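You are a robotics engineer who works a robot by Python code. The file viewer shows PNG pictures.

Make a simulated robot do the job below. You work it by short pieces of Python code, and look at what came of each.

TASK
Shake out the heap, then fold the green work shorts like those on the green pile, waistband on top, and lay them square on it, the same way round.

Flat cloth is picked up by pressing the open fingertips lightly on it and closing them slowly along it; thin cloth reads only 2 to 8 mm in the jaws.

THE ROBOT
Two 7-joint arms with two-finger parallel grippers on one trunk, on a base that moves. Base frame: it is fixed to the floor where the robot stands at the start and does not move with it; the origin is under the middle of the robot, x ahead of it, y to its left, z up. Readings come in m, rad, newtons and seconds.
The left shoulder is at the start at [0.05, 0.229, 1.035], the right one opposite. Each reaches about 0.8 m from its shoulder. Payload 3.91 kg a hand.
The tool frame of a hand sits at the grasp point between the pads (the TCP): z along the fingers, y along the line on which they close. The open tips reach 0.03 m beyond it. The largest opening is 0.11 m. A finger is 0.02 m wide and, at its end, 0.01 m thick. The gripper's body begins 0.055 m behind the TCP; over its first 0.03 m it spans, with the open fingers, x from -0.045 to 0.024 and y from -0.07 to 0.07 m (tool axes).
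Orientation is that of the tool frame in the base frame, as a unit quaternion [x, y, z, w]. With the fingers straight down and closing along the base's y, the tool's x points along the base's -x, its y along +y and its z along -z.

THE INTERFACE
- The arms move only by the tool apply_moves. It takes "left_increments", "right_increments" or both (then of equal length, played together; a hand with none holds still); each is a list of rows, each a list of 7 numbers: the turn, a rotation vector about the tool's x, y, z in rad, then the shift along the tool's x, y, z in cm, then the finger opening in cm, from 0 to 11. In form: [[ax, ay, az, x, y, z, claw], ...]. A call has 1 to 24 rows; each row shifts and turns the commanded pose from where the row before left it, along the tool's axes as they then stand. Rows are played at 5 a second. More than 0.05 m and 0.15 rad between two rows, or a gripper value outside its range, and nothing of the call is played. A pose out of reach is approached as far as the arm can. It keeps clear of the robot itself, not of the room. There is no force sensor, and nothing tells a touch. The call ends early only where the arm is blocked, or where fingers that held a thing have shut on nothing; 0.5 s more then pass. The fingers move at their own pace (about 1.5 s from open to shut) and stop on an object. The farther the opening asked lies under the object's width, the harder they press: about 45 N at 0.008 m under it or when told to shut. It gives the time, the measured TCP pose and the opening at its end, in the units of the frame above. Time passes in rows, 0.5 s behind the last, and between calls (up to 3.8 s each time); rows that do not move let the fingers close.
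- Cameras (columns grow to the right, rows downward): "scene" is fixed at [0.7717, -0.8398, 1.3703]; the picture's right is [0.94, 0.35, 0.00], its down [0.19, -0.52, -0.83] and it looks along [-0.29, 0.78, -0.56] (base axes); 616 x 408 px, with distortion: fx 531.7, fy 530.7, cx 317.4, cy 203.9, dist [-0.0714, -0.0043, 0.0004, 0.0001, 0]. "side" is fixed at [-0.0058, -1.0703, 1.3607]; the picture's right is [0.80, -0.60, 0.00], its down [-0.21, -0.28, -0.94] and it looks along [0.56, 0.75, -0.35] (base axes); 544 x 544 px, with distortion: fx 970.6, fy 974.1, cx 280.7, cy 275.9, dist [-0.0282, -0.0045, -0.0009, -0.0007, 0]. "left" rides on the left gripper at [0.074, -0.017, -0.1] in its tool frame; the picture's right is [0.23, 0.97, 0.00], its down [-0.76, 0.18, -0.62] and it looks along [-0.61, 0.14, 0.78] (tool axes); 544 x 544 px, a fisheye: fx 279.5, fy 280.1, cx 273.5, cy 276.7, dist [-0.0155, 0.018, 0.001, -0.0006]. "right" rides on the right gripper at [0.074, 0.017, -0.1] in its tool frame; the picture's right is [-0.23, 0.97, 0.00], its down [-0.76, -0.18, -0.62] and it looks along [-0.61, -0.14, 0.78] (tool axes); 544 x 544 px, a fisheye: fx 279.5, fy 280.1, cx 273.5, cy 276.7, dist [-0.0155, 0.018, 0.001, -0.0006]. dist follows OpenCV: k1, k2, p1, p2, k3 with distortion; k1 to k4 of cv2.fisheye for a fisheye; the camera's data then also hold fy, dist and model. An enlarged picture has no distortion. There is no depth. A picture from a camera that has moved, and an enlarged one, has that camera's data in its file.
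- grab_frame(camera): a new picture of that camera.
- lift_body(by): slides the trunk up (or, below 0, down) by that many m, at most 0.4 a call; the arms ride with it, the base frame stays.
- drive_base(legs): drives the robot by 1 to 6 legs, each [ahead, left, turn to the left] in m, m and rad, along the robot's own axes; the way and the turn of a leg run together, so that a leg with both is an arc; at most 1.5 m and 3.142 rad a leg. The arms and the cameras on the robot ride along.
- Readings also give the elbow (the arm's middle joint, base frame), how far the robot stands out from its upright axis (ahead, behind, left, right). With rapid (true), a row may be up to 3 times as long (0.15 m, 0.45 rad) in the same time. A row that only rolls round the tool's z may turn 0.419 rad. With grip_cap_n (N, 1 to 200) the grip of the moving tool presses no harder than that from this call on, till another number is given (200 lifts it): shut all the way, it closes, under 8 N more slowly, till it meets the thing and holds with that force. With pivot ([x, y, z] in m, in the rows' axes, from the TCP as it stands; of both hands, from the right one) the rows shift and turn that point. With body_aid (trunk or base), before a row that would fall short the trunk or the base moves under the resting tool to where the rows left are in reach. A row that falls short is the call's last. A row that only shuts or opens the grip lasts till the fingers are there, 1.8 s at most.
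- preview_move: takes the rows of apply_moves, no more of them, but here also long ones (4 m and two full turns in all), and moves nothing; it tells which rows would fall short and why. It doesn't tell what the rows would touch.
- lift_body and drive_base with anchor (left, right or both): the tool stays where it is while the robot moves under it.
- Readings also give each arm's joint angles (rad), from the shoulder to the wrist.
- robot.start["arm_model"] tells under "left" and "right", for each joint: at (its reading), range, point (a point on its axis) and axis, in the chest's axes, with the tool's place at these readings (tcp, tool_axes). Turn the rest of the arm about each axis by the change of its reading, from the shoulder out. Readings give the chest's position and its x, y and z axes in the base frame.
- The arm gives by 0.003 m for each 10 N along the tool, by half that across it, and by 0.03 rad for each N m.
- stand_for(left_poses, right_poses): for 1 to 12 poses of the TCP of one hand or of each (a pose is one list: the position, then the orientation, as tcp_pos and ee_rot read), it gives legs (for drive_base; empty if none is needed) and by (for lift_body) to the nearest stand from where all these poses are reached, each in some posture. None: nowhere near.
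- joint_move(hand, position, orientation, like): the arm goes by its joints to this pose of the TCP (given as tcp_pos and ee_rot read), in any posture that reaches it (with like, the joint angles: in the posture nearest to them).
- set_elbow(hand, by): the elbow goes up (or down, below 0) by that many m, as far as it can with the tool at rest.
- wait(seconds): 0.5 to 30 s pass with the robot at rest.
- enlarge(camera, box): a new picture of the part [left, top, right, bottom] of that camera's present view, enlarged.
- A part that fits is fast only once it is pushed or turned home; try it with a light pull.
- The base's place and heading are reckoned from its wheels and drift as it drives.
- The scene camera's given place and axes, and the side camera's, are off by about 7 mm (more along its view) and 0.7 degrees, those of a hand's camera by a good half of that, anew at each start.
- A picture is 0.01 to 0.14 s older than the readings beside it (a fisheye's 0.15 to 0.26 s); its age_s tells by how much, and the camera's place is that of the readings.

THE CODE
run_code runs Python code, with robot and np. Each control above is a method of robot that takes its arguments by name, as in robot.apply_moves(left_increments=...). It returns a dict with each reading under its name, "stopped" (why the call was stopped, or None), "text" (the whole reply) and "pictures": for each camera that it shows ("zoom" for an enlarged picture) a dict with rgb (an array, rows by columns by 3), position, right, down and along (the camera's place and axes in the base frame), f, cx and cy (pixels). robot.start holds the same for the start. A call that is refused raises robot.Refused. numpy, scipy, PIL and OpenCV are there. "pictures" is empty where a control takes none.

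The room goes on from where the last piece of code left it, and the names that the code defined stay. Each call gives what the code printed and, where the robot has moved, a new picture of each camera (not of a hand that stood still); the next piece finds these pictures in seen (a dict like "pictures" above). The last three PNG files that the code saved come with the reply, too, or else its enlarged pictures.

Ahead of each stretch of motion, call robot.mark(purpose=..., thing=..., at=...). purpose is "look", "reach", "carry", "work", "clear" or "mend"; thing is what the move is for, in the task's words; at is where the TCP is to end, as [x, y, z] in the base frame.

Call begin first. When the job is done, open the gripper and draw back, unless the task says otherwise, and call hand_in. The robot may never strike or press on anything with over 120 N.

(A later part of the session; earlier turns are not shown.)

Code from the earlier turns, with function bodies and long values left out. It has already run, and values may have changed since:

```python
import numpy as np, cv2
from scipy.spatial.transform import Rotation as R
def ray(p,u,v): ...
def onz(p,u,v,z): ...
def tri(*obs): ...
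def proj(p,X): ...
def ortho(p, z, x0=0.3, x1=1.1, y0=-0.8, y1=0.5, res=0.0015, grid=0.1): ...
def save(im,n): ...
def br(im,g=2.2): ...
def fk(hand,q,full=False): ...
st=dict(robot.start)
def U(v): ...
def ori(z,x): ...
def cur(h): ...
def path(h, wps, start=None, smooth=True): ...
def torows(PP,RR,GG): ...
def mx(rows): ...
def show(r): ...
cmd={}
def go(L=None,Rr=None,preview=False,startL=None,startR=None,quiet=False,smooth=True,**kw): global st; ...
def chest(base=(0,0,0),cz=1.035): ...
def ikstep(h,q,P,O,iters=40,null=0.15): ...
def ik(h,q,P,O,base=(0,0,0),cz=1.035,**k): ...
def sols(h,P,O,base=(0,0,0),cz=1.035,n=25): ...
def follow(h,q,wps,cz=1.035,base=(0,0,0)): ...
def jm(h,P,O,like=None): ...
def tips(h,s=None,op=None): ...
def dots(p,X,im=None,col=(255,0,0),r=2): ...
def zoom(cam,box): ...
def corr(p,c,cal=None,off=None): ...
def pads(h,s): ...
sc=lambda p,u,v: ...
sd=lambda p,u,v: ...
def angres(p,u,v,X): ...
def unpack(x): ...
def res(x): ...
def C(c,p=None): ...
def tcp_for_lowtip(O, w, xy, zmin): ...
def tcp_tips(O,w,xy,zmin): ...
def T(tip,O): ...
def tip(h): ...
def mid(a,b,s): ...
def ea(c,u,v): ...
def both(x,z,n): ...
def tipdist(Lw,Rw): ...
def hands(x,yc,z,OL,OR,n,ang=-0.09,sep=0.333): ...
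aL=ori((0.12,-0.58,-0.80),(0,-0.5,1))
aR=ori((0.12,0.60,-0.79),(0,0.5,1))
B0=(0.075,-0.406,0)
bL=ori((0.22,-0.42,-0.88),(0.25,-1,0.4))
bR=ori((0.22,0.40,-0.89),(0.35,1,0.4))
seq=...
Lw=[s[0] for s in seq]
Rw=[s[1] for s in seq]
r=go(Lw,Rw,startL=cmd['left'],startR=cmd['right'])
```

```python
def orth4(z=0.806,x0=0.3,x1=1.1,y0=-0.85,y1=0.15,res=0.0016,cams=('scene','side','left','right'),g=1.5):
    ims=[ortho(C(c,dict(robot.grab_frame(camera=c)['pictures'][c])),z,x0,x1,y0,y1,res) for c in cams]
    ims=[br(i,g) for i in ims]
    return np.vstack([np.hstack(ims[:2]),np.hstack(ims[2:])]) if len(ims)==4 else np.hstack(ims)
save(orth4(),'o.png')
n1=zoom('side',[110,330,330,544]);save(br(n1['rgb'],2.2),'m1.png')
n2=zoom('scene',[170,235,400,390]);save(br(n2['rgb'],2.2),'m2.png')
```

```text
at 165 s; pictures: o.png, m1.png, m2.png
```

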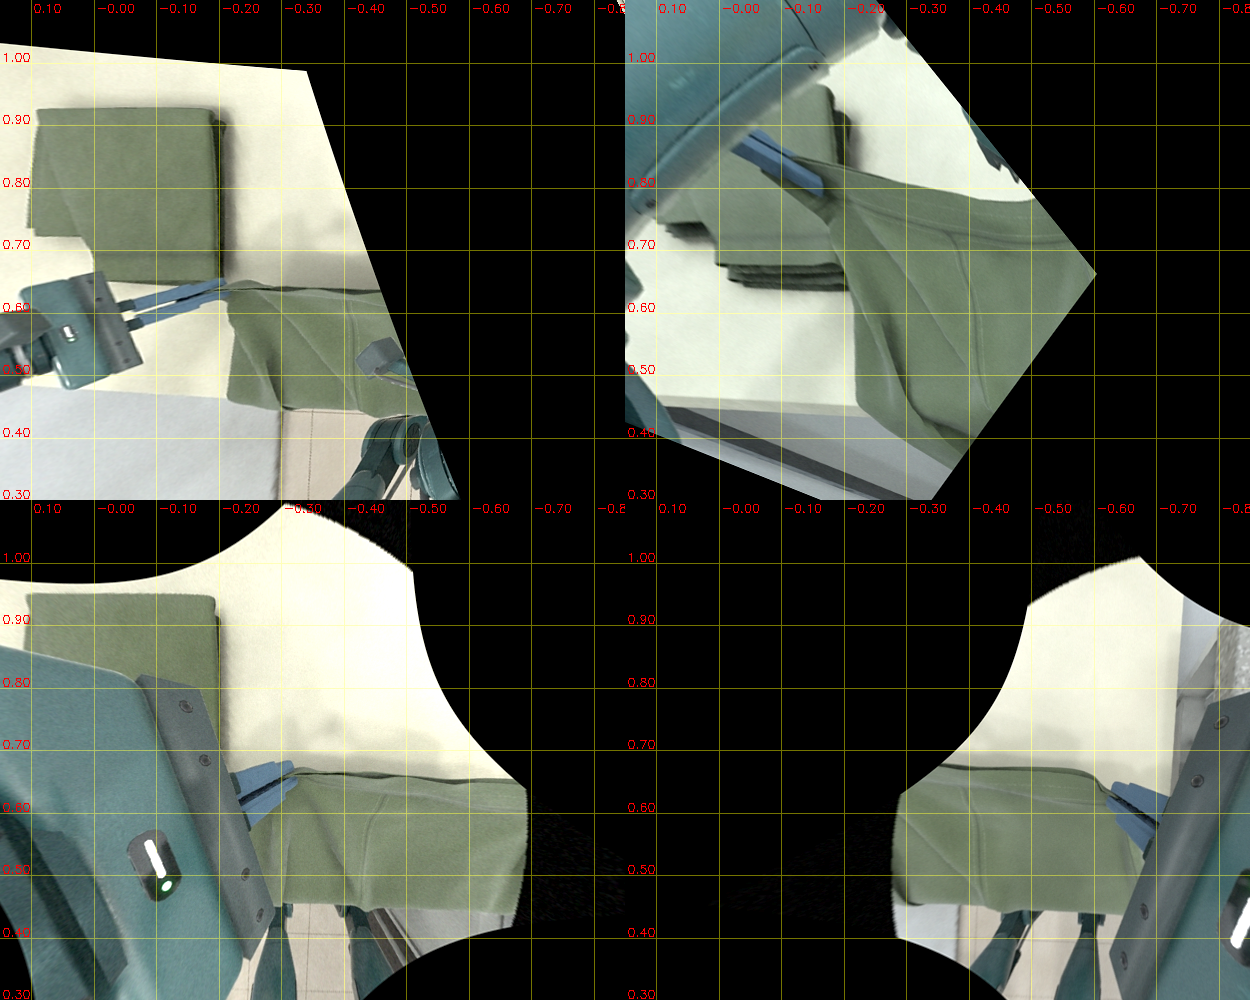

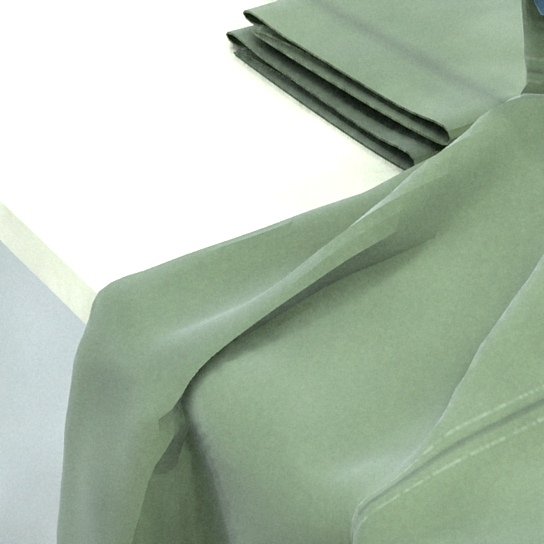

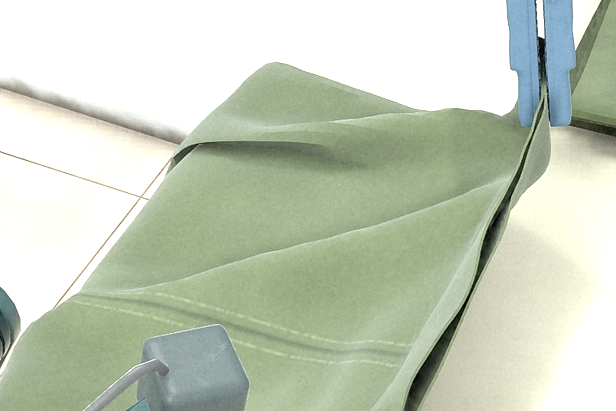

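```python
robot.mark(purpose='work',thing='green work shorts (lay them out flat)',at=[0.905,-0.69,0.85])
r=robot.lift_body(by=-0.13,anchor='both');st.update(r);show(r)
r=robot.drive_base(legs=[[0.135,-0.015,0.0]]);st.update(r);show(r)
cL_=ori((0.42,-0.38,-0.82),(0.9,-0.6,0.6));cR_=ori((0.42,0.32,-0.85),(0.9,0.5,0.6))
seq=[hands(0.925,-0.497,0.835,cL_,cR_,14,ang=-0.11)]
Lw=[s[0] for s in seq];Rw=[s[1] for s in seq]
B1=(st['chest position'][0],st['chest position'][1],0);cz=st['chest position'][2]
follow('right',st['right_joint angles'],[cur('right')]+Rw,cz,B1);follow('left',st['left_joint angles'],[cur('left')]+Lw,cz,B1)
r=go(Lw,Rw,preview=True)
save(orth4(),'o.png')
```

```text
stopped None
time 167.5
left_tcp_pos [0.6572, -0.2994, 0.9289]
left_opening 0.0029
left_joint angles [1.756, 0.562, -1.923, 1.393, -1.171, 0.88, -0.63]
left_elbow [0.3921, -0.0261, 1.1558]
right_tcp_pos [0.6264, -0.6526, 0.9284]
right_opening 0.0036
right_joint angles [1.798, 0.923, -1.95, 1.52, -1.145, 0.979, -0.773]
right_elbow [0.325, -0.8699, 1.1509]
robot x, y, heading [0.0779, -0.4044, 0.004]
chest position [0.0744, -0.406, 1.1127]
stopped None
time 169.3
left_tcp_pos [0.7904, -0.3114, 0.9277]
left_opening 0.0029
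left_joint angles [1.754, 0.564, -1.923, 1.393, -1.171, 0.878, -0.628]
left_elbow [0.5242, -0.039, 1.155]
right_tcp_pos [0.7609, -0.6644, 0.928]
right_opening 0.0036
right_joint angles [1.796, 0.922, -1.951, 1.52, -1.147, 0.976, -0.773]
right_elbow [0.4601, -0.8831, 1.1501]
robot x, y, heading [0.2087, -0.4217, 0.01]
chest position [0.2075, -0.4199, 1.1125]
   [ 1.76  0.92 -1.9   1.51 -1.17  1.   -0.76] err 0.0 0.0 elbow [ 0.46 -0.88  1.14]
   [ 1.5   0.59 -1.8   0.86 -1.17  0.83 -0.39] err 0.0 0.0 elbow [ 0.53 -0.8   1.09]
   [ 1.73  0.58 -1.89  1.4  -1.21  0.9  -0.61] err 0.0 0.0 elbow [ 0.52 -0.04  1.15]
   [ 1.45  0.1  -1.74  0.45 -1.17  0.83 -0.39] err 0.0 0.0 elbow [ 0.57 -0.18  1.07]
left rows (14, np.float64(0.049), np.float64(1.11))
right rows (14, np.float64(0.049), np.float64(1.07))
every row is in reach
at 171 s; pictures: scene, right, left, side, o.png
```

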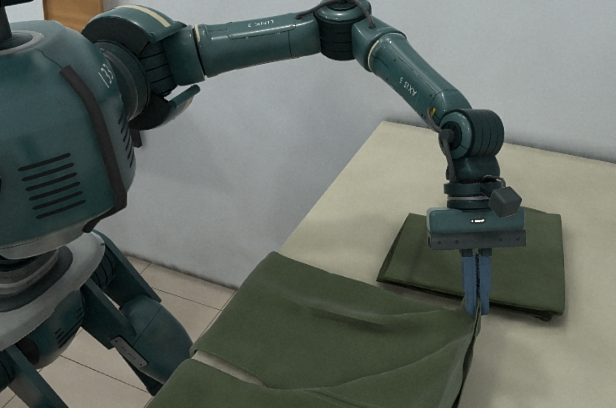

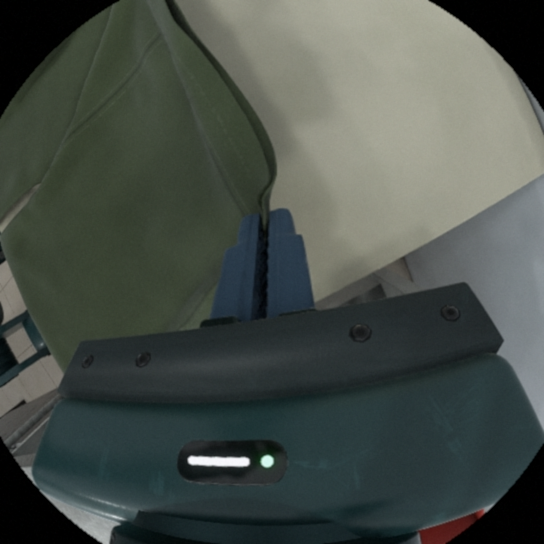

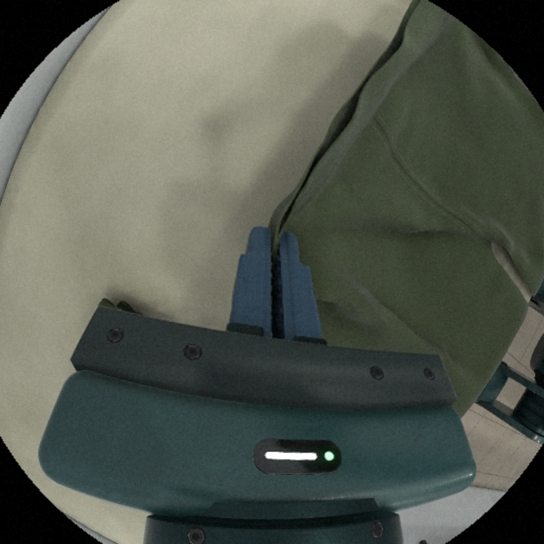

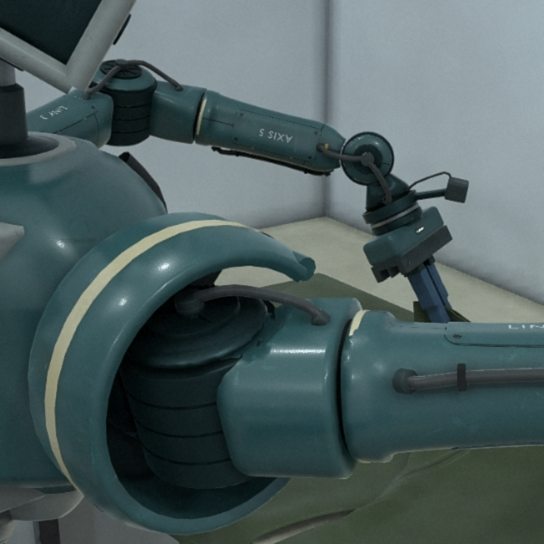

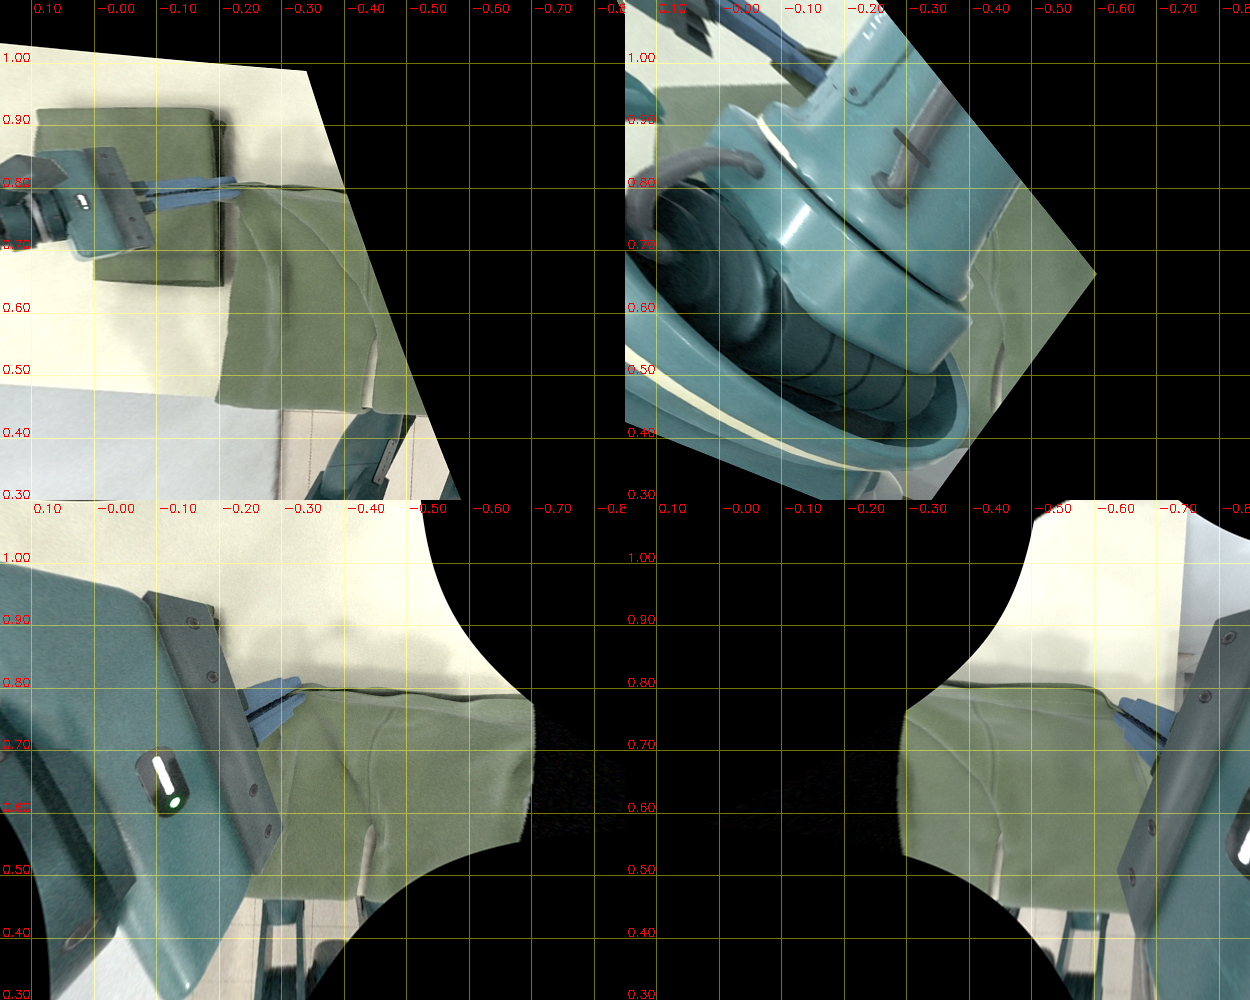

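```python
cL_=ori((0.42,-0.45,-0.79),(0.3,-0.8,0.6))
seq=[hands(0.87,-0.489,0.865,mid(cur('left')[1],cL_,0.7),mid(cur('right')[1],cR_,0.7),8,ang=-0.10),hands(0.925,-0.495,0.822,cL_,cR_,7,ang=-0.11)]
Lw=[s[0] for s in seq];Rw=[s[1] for s in seq]
robot.mark(purpose='work',thing='green work shorts (lay them out flat)',at=[float(x) for x in Rw[-1][0]])
r=go(Lw,Rw,preview=True)
if 'fall short' not in r['text']: r=go(Lw,Rw)
save(orth4(),'o.png')
```

```text
left rows (15, np.float64(0.022), np.float64(1.26))
right rows (15, np.float64(0.06), np.float64(1.22))
every row is in reach
left rows (15, np.float64(0.022), np.float64(1.26))
right rows (15, np.float64(0.06), np.float64(1.22))
left err mm [-0.2 -0.1  0.4] rad 0.005
right err mm [-0.1  0.9  0.4] rad 0.005
stopped None
time 174.1
left_tcp_pos [0.929, -0.3295, 0.8461]
left_opening 0.0029
left_joint angles [1.401, 0.093, -1.705, 0.386, -1.051, 0.815, -1.072]
left_elbow [0.5619, -0.1789, 1.0569]
right_tcp_pos [0.8925, -0.6826, 0.8479]
right_opening 0.0036
right_joint angles [1.529, 0.579, -1.915, 0.867, -1.068, 0.768, -0.417]
right_elbow [0.5301, -0.801, 1.0939]
robot x, y, heading [0.2091, -0.4217, 0.01]
chest position [0.208, -0.42, 1.1125]
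at 174 s; pictures: scene, right, left, side, o.png
```

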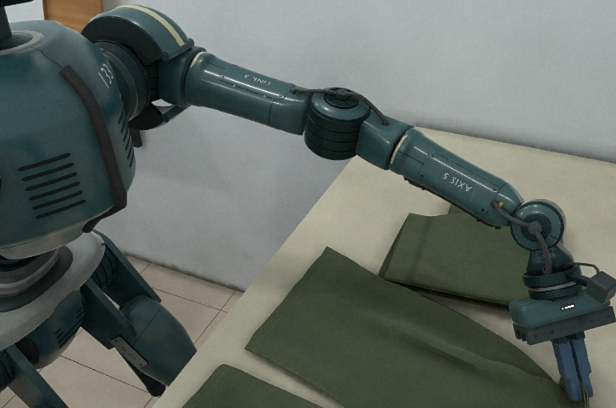

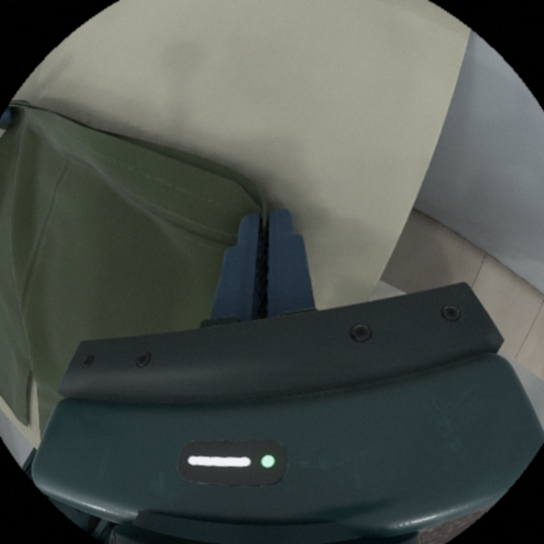

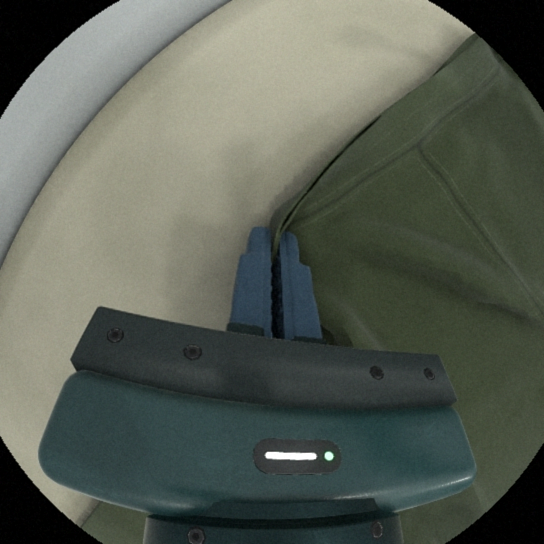

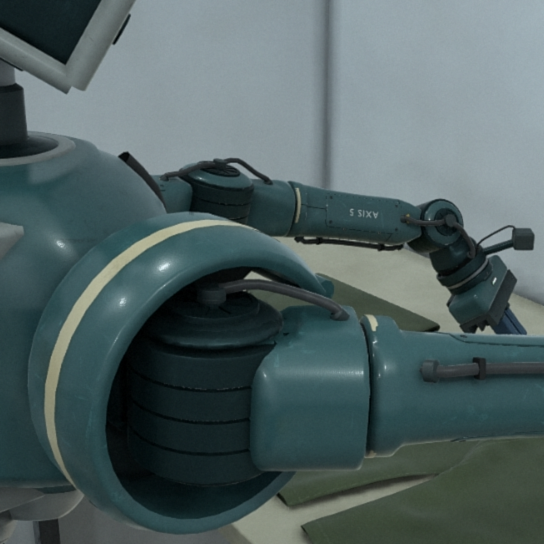

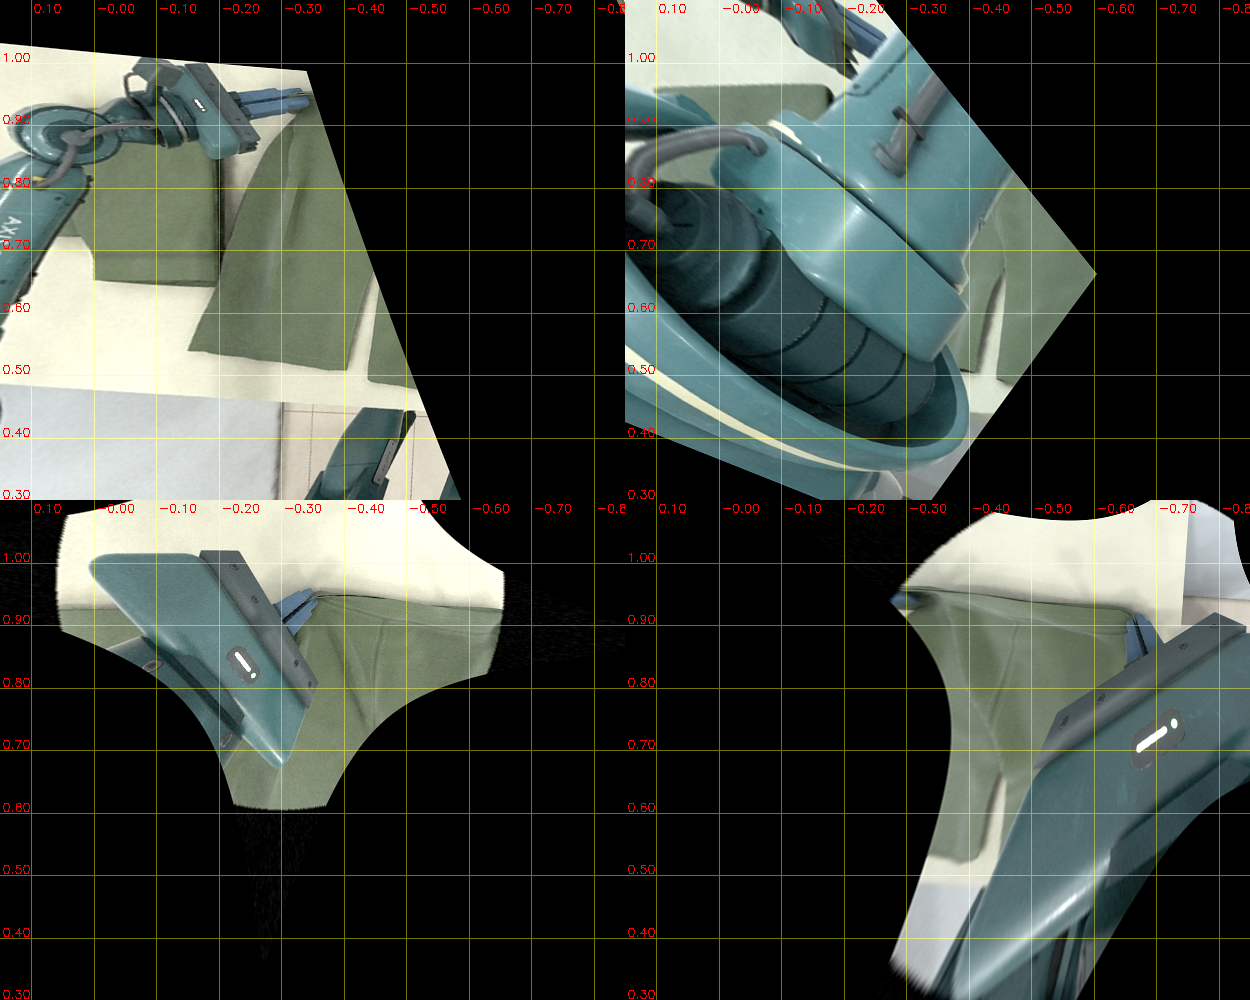

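```python
import os
print(sorted(os.listdir('.'))[-12:]); print(sorted(os.listdir('..')))
sc_=C('scene')
for nm,(u,v),y in [('pelvis front',(103,277),-0.42),('chest front',(135,160),-0.40),('chest low',(122,215),-0.42),('Lthigh top',(100,235),-0.30),('Lthigh mid',(162,295),-0.29),('Lknee',(196,348),-0.28)]:
    o,d=ray(sc_,u,v);print(nm,o+d*(y-o[1])/d[1])
n1=zoom('scene',[440,290,616,408]);save(br(n1['rgb'],2.2),'m1.png')
n2=zoom('scene',[0,150,260,408]);save(br(n2['rgb'],1.8),'m2.png')
```

```text
['m2.png', 'm3.png', 'now.json', 'o.png', 'o1.png', 'o2.png', 'o3.png', 'p1.png', 'p2.png', 'p3.png', 'pics', 'printed.txt']
['start0']
pelvis front [ 0.3057 -0.42    0.8871]
chest front [ 0.3882 -0.4     1.0758]
chest low [ 0.3677 -0.42    1.006 ]
Lthigh top [ 0.1924 -0.3     0.8467]
Lthigh mid [ 0.286  -0.29    0.7332]
Lknee [ 0.3285 -0.28    0.6036]
at 174 s; pictures: m1.png, m2.png
```

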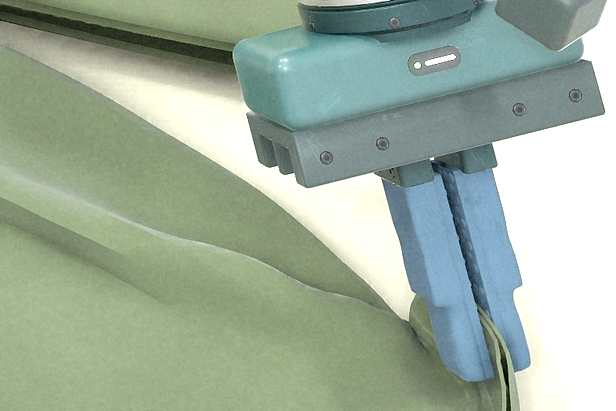

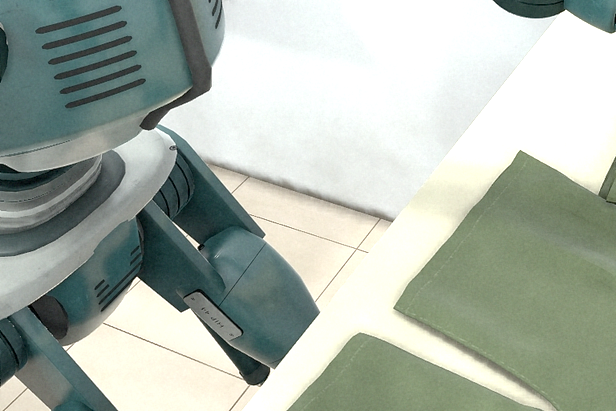

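```python
robot.mark(purpose='clear',thing='green work shorts',at=[0.87,-0.68,0.95])
pl,ol=cmd['left'];pr,orr=cmd['right']
oLh=ori((0.40,-0.25,-0.88),(1,-0.35,0.5))
Lw=[(pl,ol,3.0,2),(pl+[-0.003,0.012,0.035],ol,4,3),([0.87,-0.34,0.97],oLh,5,6)]
Rw=[(pr,orr,3.0,2),(pr+[0,-0.008,0.035],orr,4,3),([0.80,-0.67,0.97],ori((0.3,0.15,-0.94),(1,0.1,0.3)),5,6)]
r=go(Lw,Rw,startL=cmd['left'],startR=cmd['right'],preview=True)
if 'fall short' not in r['text']: r=go(Lw,Rw,startL=cmd['left'],startR=cmd['right'])
save(orth4(),'o.png')
```

```text
left rows (11, np.float64(0.128), np.float64(2.33))
right rows (11, np.float64(0.076), np.float64(3.04))
every row is in reach
left rows (11, np.float64(0.128), np.float64(2.33))
right rows (11, np.float64(0.076), np.float64(3.04))
left err mm [0.5 0.4 0.3] rad 0.002
right err mm [ 0.3 -0.1 -0.3] rad 0.005
stopped None
time 177.2
left_tcp_pos [0.8705, -0.3396, 0.9703]
left_opening 0.0502
left_joint angles [1.857, 0.264, -2.063, 1.051, -1.18, 0.88, 0.333]
left_elbow [0.5499, -0.1241, 1.19]
right_tcp_pos [0.8003, -0.6701, 0.9697]
right_opening 0.0504
right_joint angles [2.039, 0.723, -2.199, 1.435, -1.22, 0.988, 0.466]
right_elbow [0.4838, -0.8389, 1.2119]
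robot x, y, heading [0.2091, -0.4217, 0.01]
chest position [0.2086, -0.4198, 1.1129]
at 177 s; pictures: scene, right, left, side, o.png
```

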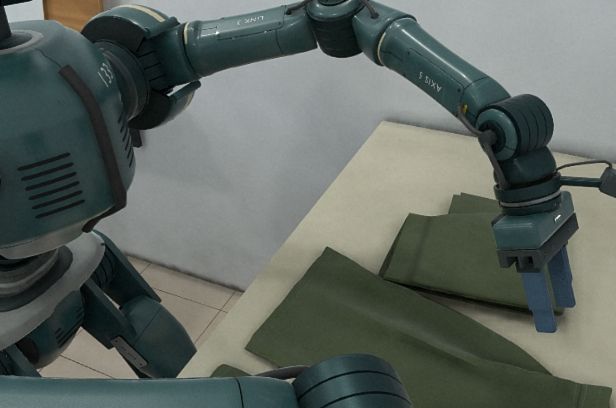

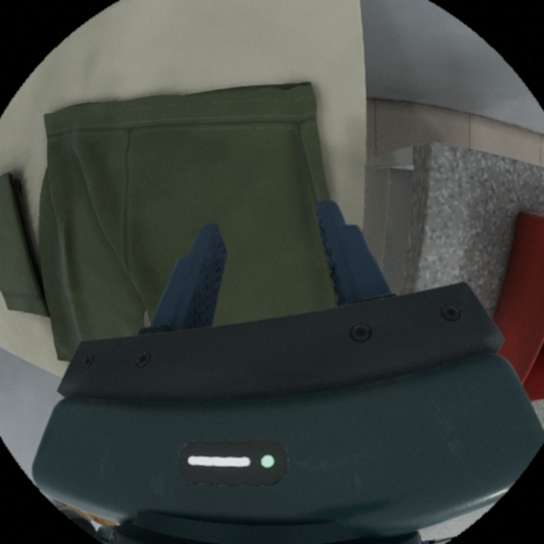

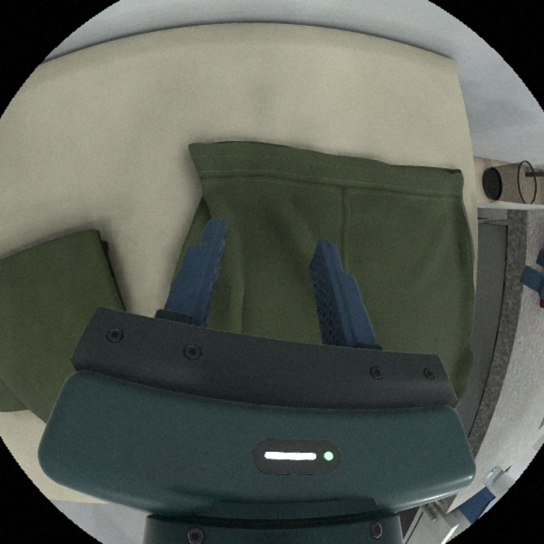

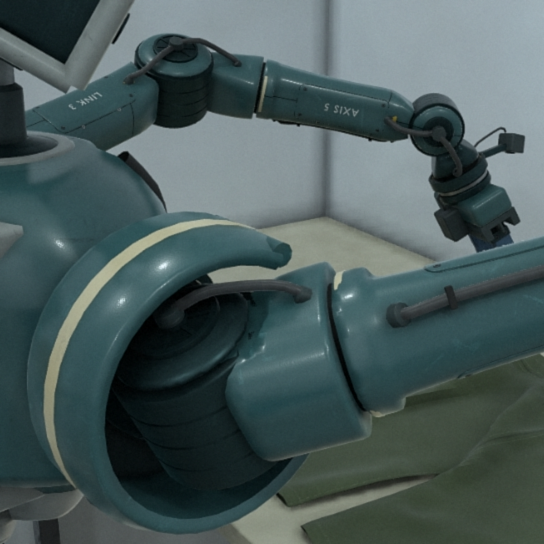

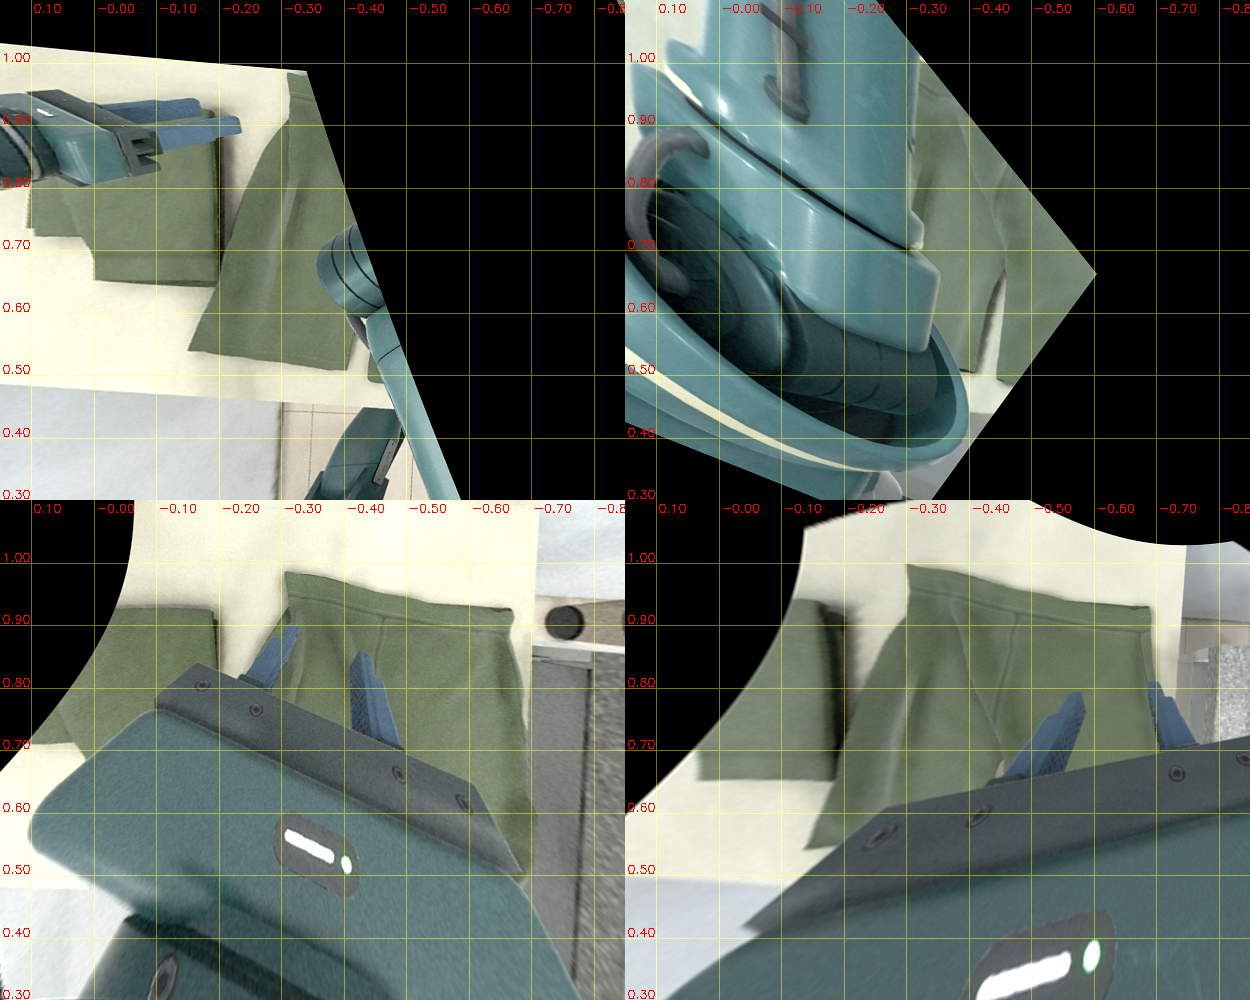

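```python
V6=dict(seen)
n1=zoom('right',[230,55,400,225]);n2=zoom('left',[380,140,544,420]);n3=zoom('right',[10,80,240,370]);n4=zoom('left',[150,115,330,295])
save(np.vstack([np.hstack([br(n1['rgb'],2.2),br(n2['rgb'],2)]),np.hstack([br(n3['rgb'],2.2),br(n4['rgb'],2)])]),'m1.png')
n5=zoom('scene',[230,230,616,408]);save(br(n5['rgb'],2),'m2.png')
```

```text
at 177 s; pictures: m1.png, m2.png
```

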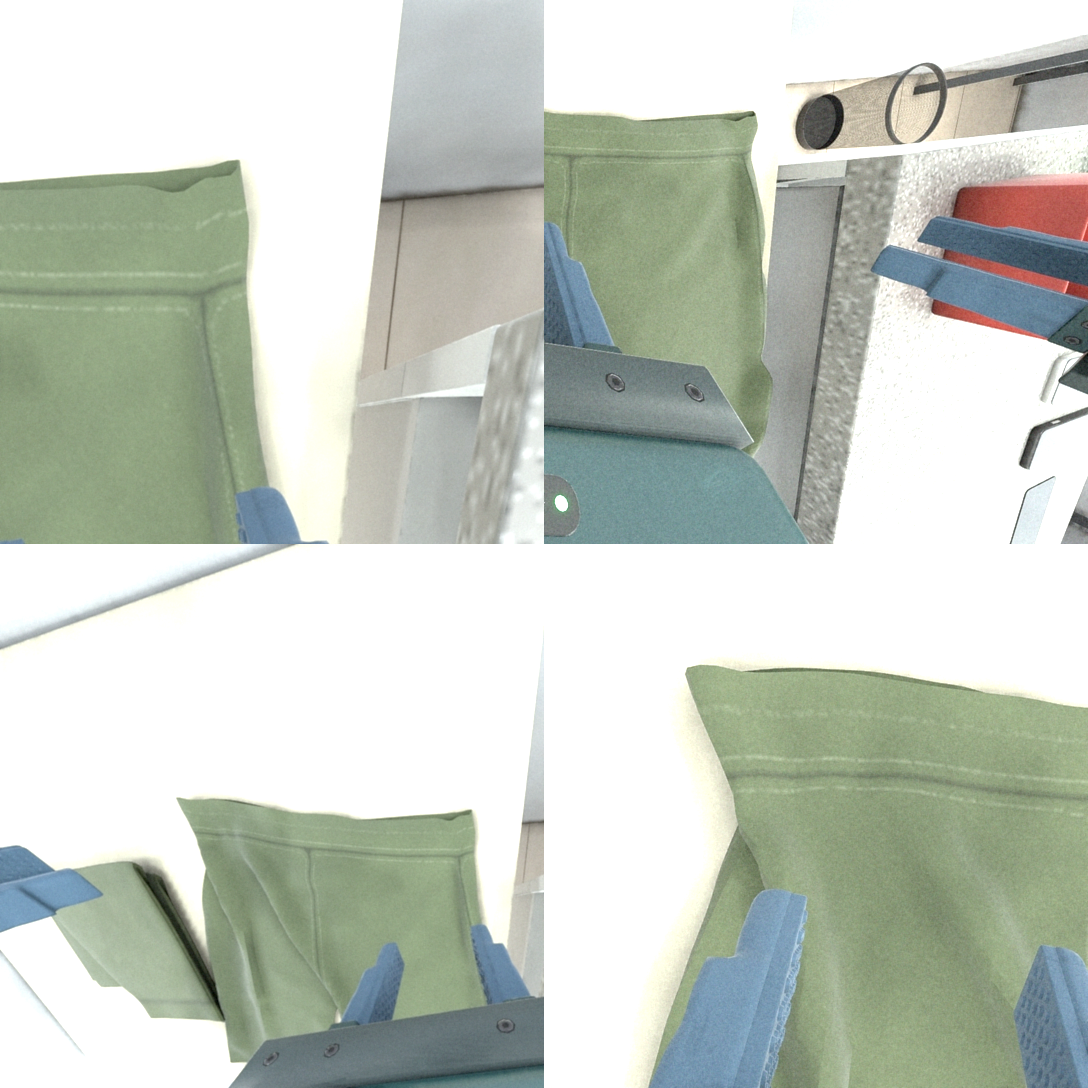

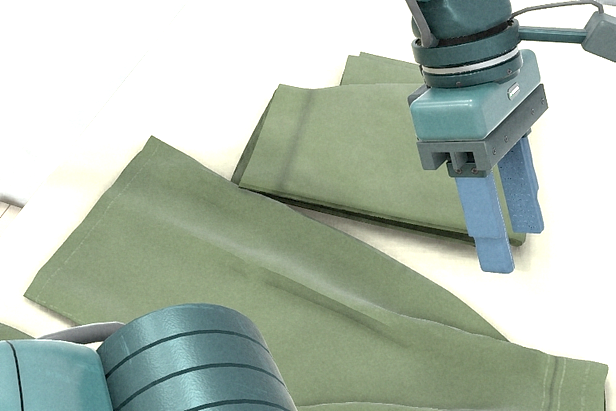

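```python
sc_=C('scene')
o,d=ray(sc_,140,145);w=o+d*(0.44-o[1])/d[1];print('bracket foot',w)
o,d=ray(sc_,128,75);print('shelf at wall',o+d*(0.44-o[1])/d[1])
o,d=ray(sc_,45,112);print('shelf front',[o+d*(y-o[1])/d[1] for y in (0.15,0.2,0.25)])
cr=C('right',n1);cl=C('left',n2)
print('R waist corner',tri((cr,238,162),(cl,210,112)),'line',tri((cr,247,272),(cl,207,152)))
print('L waist corner',tri((C('right',n3),177,254),(C('left',n4),145,123)))
B2=(0.25,-0.44,-0.52);B3=(0.265,0.0,-0.52);cz=1.113
fL=ori((0.33,0,-0.94),(1,0,0));nR=ori((0.0,0,-1),(1,0,0))
for B,pl_,ol_,pr_,or_ in [(B2,(0.905,-0.668,0.80),fL,(0.51,-0.69,0.80),nR),(B3,(0.96,-0.32,0.83),ori((0.5,-0.3,-0.81),(1,-0.15,0.5)),(0.575,-0.175,0.83),nR)]:
    for h,p_,o_ in(('left',pl_,ol_),('right',pr_,or_)):
        q,ep,er,pts=ik(h,st[h+'_joint angles'],T(p_,o_),o_,B,cz);print(h,np.round(q,2),round(ep,3),round(er,2),'sh',np.round(pts[1],2),'el',np.round(pts[3],2),'wr',np.round(pts[5],2))
```

```text
bracket foot [-0.3193  0.44    0.5715]
shelf at wall [-0.3124  0.44    0.815 ]
shelf front [array([-0.3736,  0.15  ,  0.8038]), array([-0.4317,  0.2   ,  0.7751]), array([-0.4899,  0.25  ,  0.7463])]
R waist corner (array([ 0.9307, -0.6872,  0.792 ]), [0.004, 0.004]) line (array([ 0.8915, -0.6896,  0.7885]), [0.0062, 0.0062])
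L waist corner (array([ 0.99  , -0.3077,  0.8103]), [0.0051, 0.0051])
left [ 1.51  0.04 -2.    0.6  -1.56  1.13  1.17] 0.0 0.0 sh [ 0.41 -0.27  1.11] el [ 0.67 -0.43  1.09] wr [ 0.83 -0.67  1.01]
right [ 1.75  0.48 -2.09  2.08 -1.64  1.11  1.05] 0.0 0.0 sh [ 0.18 -0.66  1.11] el [ 0.36 -0.91  1.15] wr [ 0.51 -0.69  1.02]
left [ 1.41 -0.2  -1.91  0.13 -1.53  0.79  0.79] 0.002 0.01 sh [0.42 0.17 1.11] el [ 0.64 -0.04  1.06] wr [ 0.85 -0.25  1.01]
right [ 1.8   0.2  -2.    1.9  -1.47  1.14  1.11] 0.0 0.0 sh [ 0.19 -0.22  1.11] el [ 0.44 -0.41  1.17] wr [ 0.58 -0.18  1.05]
at 177 s; pictures: none, as the robot has not moved
```

```python
def basepose(): x,y,h=st['robot x, y, heading'];return np.array([x,y,h])
def premap(P,O,Bt,Bn=None):
    Bn=basepose() if Bn is None else Bn
    rt=R.from_euler('z',Bt[2]);rn=R.from_euler('z',Bn[2]);M=rn*rt.inv()
    return M.apply(np.array(P)-[Bt[0],Bt[1],0])+[Bn[0],Bn[1],0],M*O
def leg_to(Bt):
    Bn=basepose();dth=Bt[2]-Bn[2];d=R.from_euler('z',-Bn[2]).apply([Bt[0]-Bn[0],Bt[1]-Bn[1],0])[:2]
    if abs(dth)>1e-3:
        A=np.array([[np.sin(dth),-(1-np.cos(dth))],[1-np.cos(dth),np.sin(dth)]])/dth;d=np.linalg.solve(A,d)
    return [float(d[0]),float(d[1]),float(dth)]
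pl_,ol_=premap(T((0.88,-0.66,0.92),fL),fL,B2);pr_,or_=premap(T((0.52,-0.67,0.94),nR),nR,B2)
print(pl_,pr_,leg_to(B2))
robot.mark(purpose='reach',thing='right side seam of the green work shorts (waist and hem)',at=[0.52,-0.67,0.97])
Lw=[(pl_,ol_,4.5,10)];Rw=[(pr_,or_,4.5,10)]
r=go(Lw,Rw,startL=cmd['left'],startR=cmd['right'],preview=True)
if 'fall short' not in r['text']:
    r=go(Lw,Rw,startL=cmd['left'],startR=cmd['right'])
    V7=dict(seen);V7.update(r['pictures'])
```

```text
[ 0.8553 -0.2981  0.9483] [ 0.5583 -0.4837  0.97  ] [0.04471503747170585, -0.007478625345323018, -0.53]
left rows (10, np.float64(0.092), np.float64(0.49))
right rows (10, np.float64(0.054), np.float64(3.05))
every row is in reach
left rows (10, np.float64(0.092), np.float64(0.49))
right rows (10, np.float64(0.054), np.float64(3.05))
left err mm [ 0.5 -0.4 -0. ] rad 0.003
right err mm [ 0.2 -0.  -0.3] rad 0.006
stopped None
time 179.8
left_tcp_pos [0.8558, -0.2985, 0.9483]
left_opening 0.0441
left_joint angles [1.878, 0.106, -2.218, 0.93, -1.271, 1.189, 1.264]
left_elbow [0.556, -0.1709, 1.1952]
right_tcp_pos [0.5585, -0.4837, 0.9697]
right_opening 0.0445
right_joint angles [2.164, 0.428, -2.025, 2.077, -1.162, 1.183, 0.922]
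right_elbow [0.506, -0.7589, 1.2671]
robot x, y, heading [0.2092, -0.4218, 0.01]
chest position [0.2085, -0.4198, 1.1124]
at 180 s; pictures: scene, right, left, side
```

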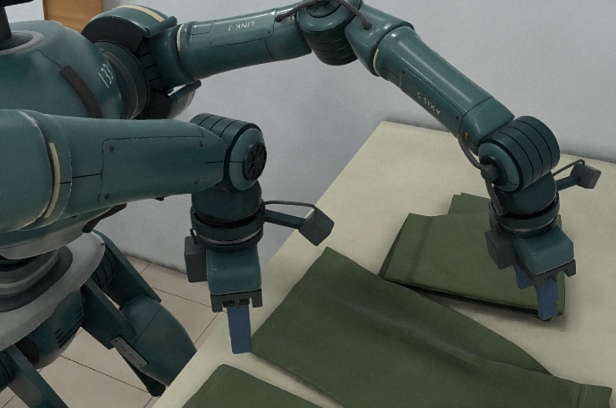

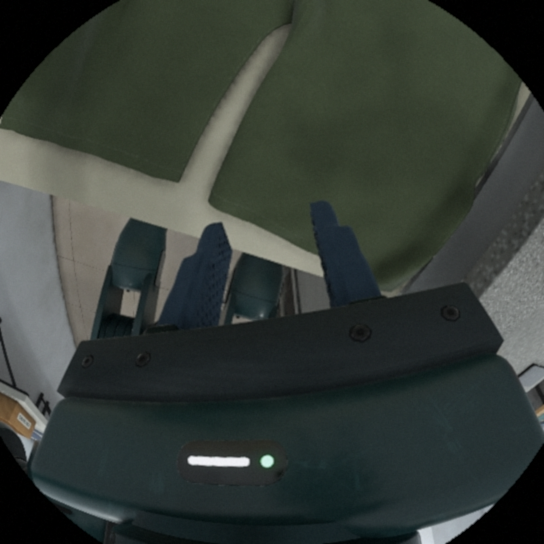

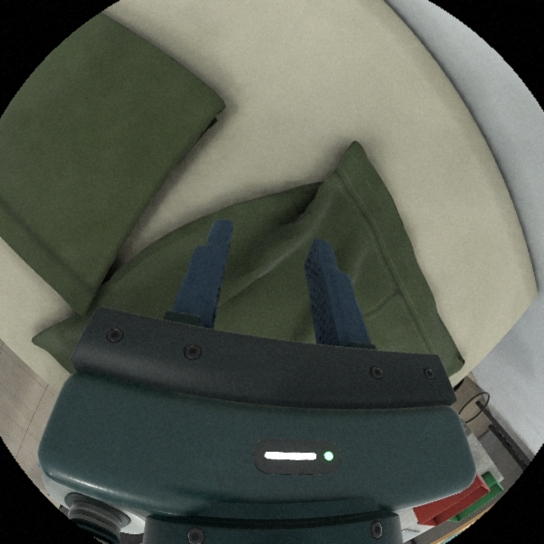

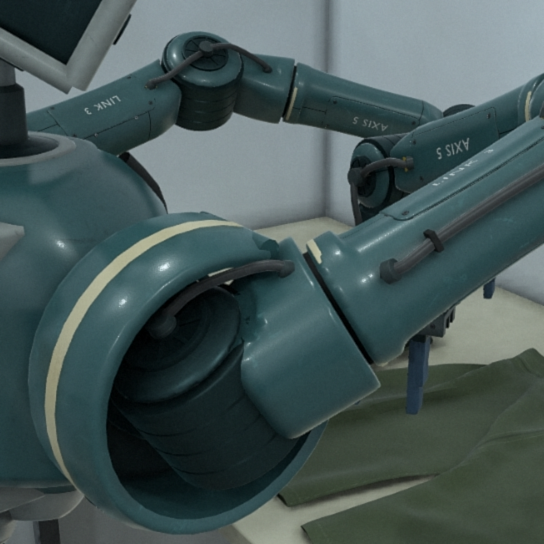

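```python
robot.mark(purpose='reach',thing='right side seam of the green work shorts (waist and hem)',at=[0.52,-0.67,0.97])
r=robot.drive_base(legs=[leg_to(B2)]);st.update(r);show(r);print(r['text'][:200])
save(orth4(),'o.png')
```

```text
stopped stopped in leg 1: the robot was blocked (the scanner: something stands in the base's way); the commanded pose is now the measured one
time 185.8
left_tcp_pos [0.8795, -0.6051, 0.9484]
left_opening 0.0441
left_joint angles [1.878, 0.108, -2.217, 0.932, -1.272, 1.187, 1.262]
left_elbow [0.6641, -0.3601, 1.1951]
right_tcp_pos [0.5308, -0.6432, 0.9694]
right_opening 0.0445
right_joint angles [2.164, 0.428, -2.025, 2.077, -1.162, 1.182, 0.92]
right_elbow [0.3639, -0.8679, 1.2669]
robot x, y, heading [0.244, -0.4367, -0.439]
chest position [0.2432, -0.4333, 1.1125]
time: 185.8
left_tcp_pos: [0.8795, -0.6051, 0.9484]
left_ee_rot: [0.985, 0.04, 0.167, -0.007]
left_opening: 0.0441
left_joint angles: [1.878, 0.108, -2.217, 0.932, -1.272, 1.187, 1.262]
left_elbow: [0
at 186 s; pictures: scene, right, left, side, o.png
```

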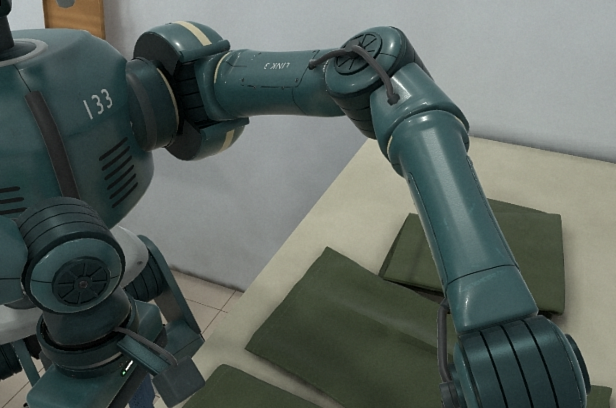

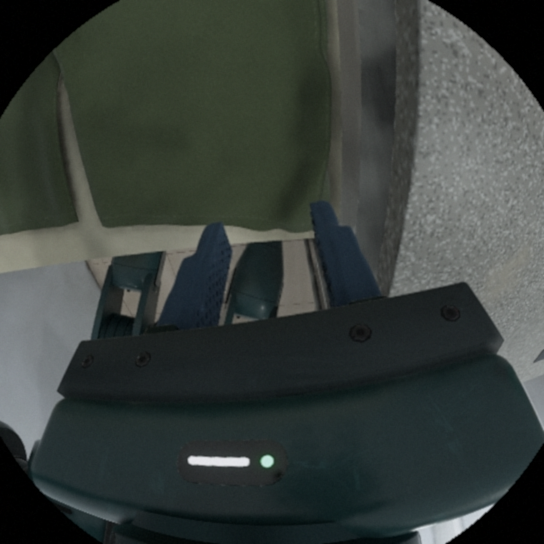

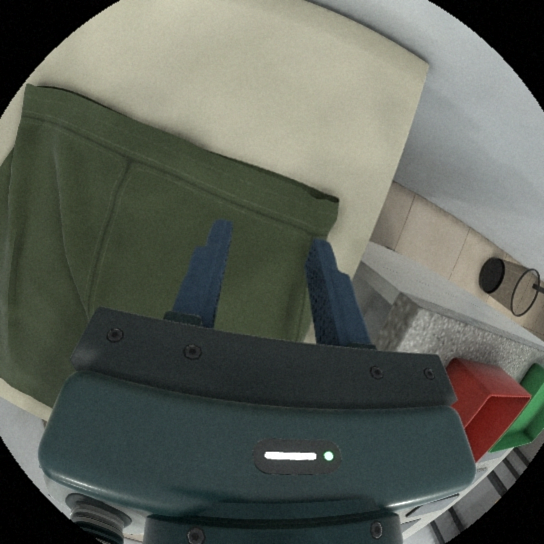

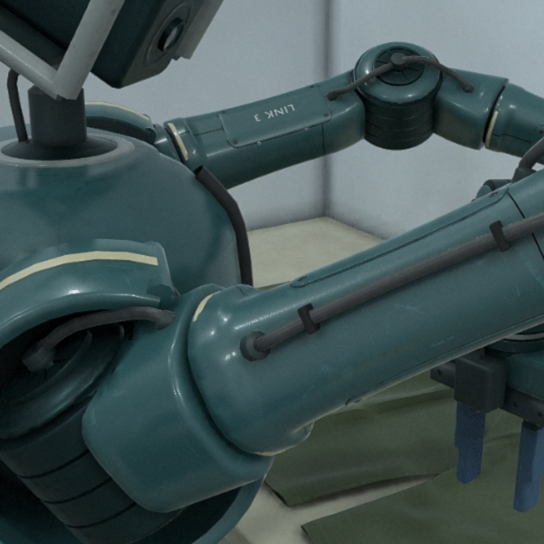

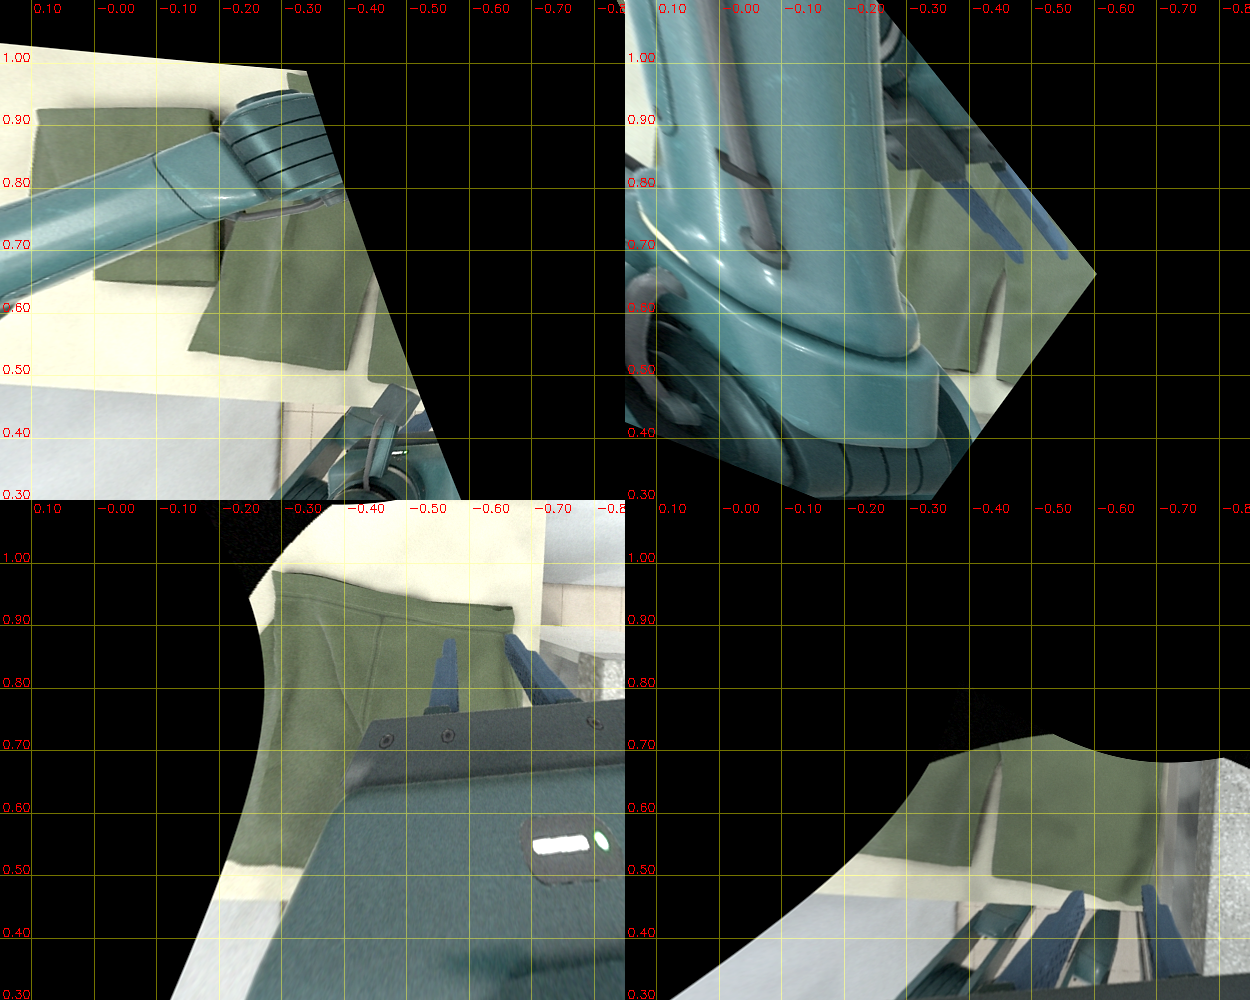

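```python
n1=zoom('right',[260,80,440,260]);n2=zoom('left',[260,150,400,290])
cr=C('right',n1);cl=C('left',n2)
G=[[x,y,0.803] for x in(0.46,0.50,0.54) for y in(-0.72,-0.70,-0.68)]
G2=[[x,y,0.803] for x in(0.89,0.93) for y in(-0.70,-0.68,-0.66)]
save(np.hstack([dots(cr,G,br(n1['rgb'],2.0)),dots(cl,G2,br(n2['rgb'],1.8))]),'m1.png')
```

```text
at 186 s; pictures: m1.png
```

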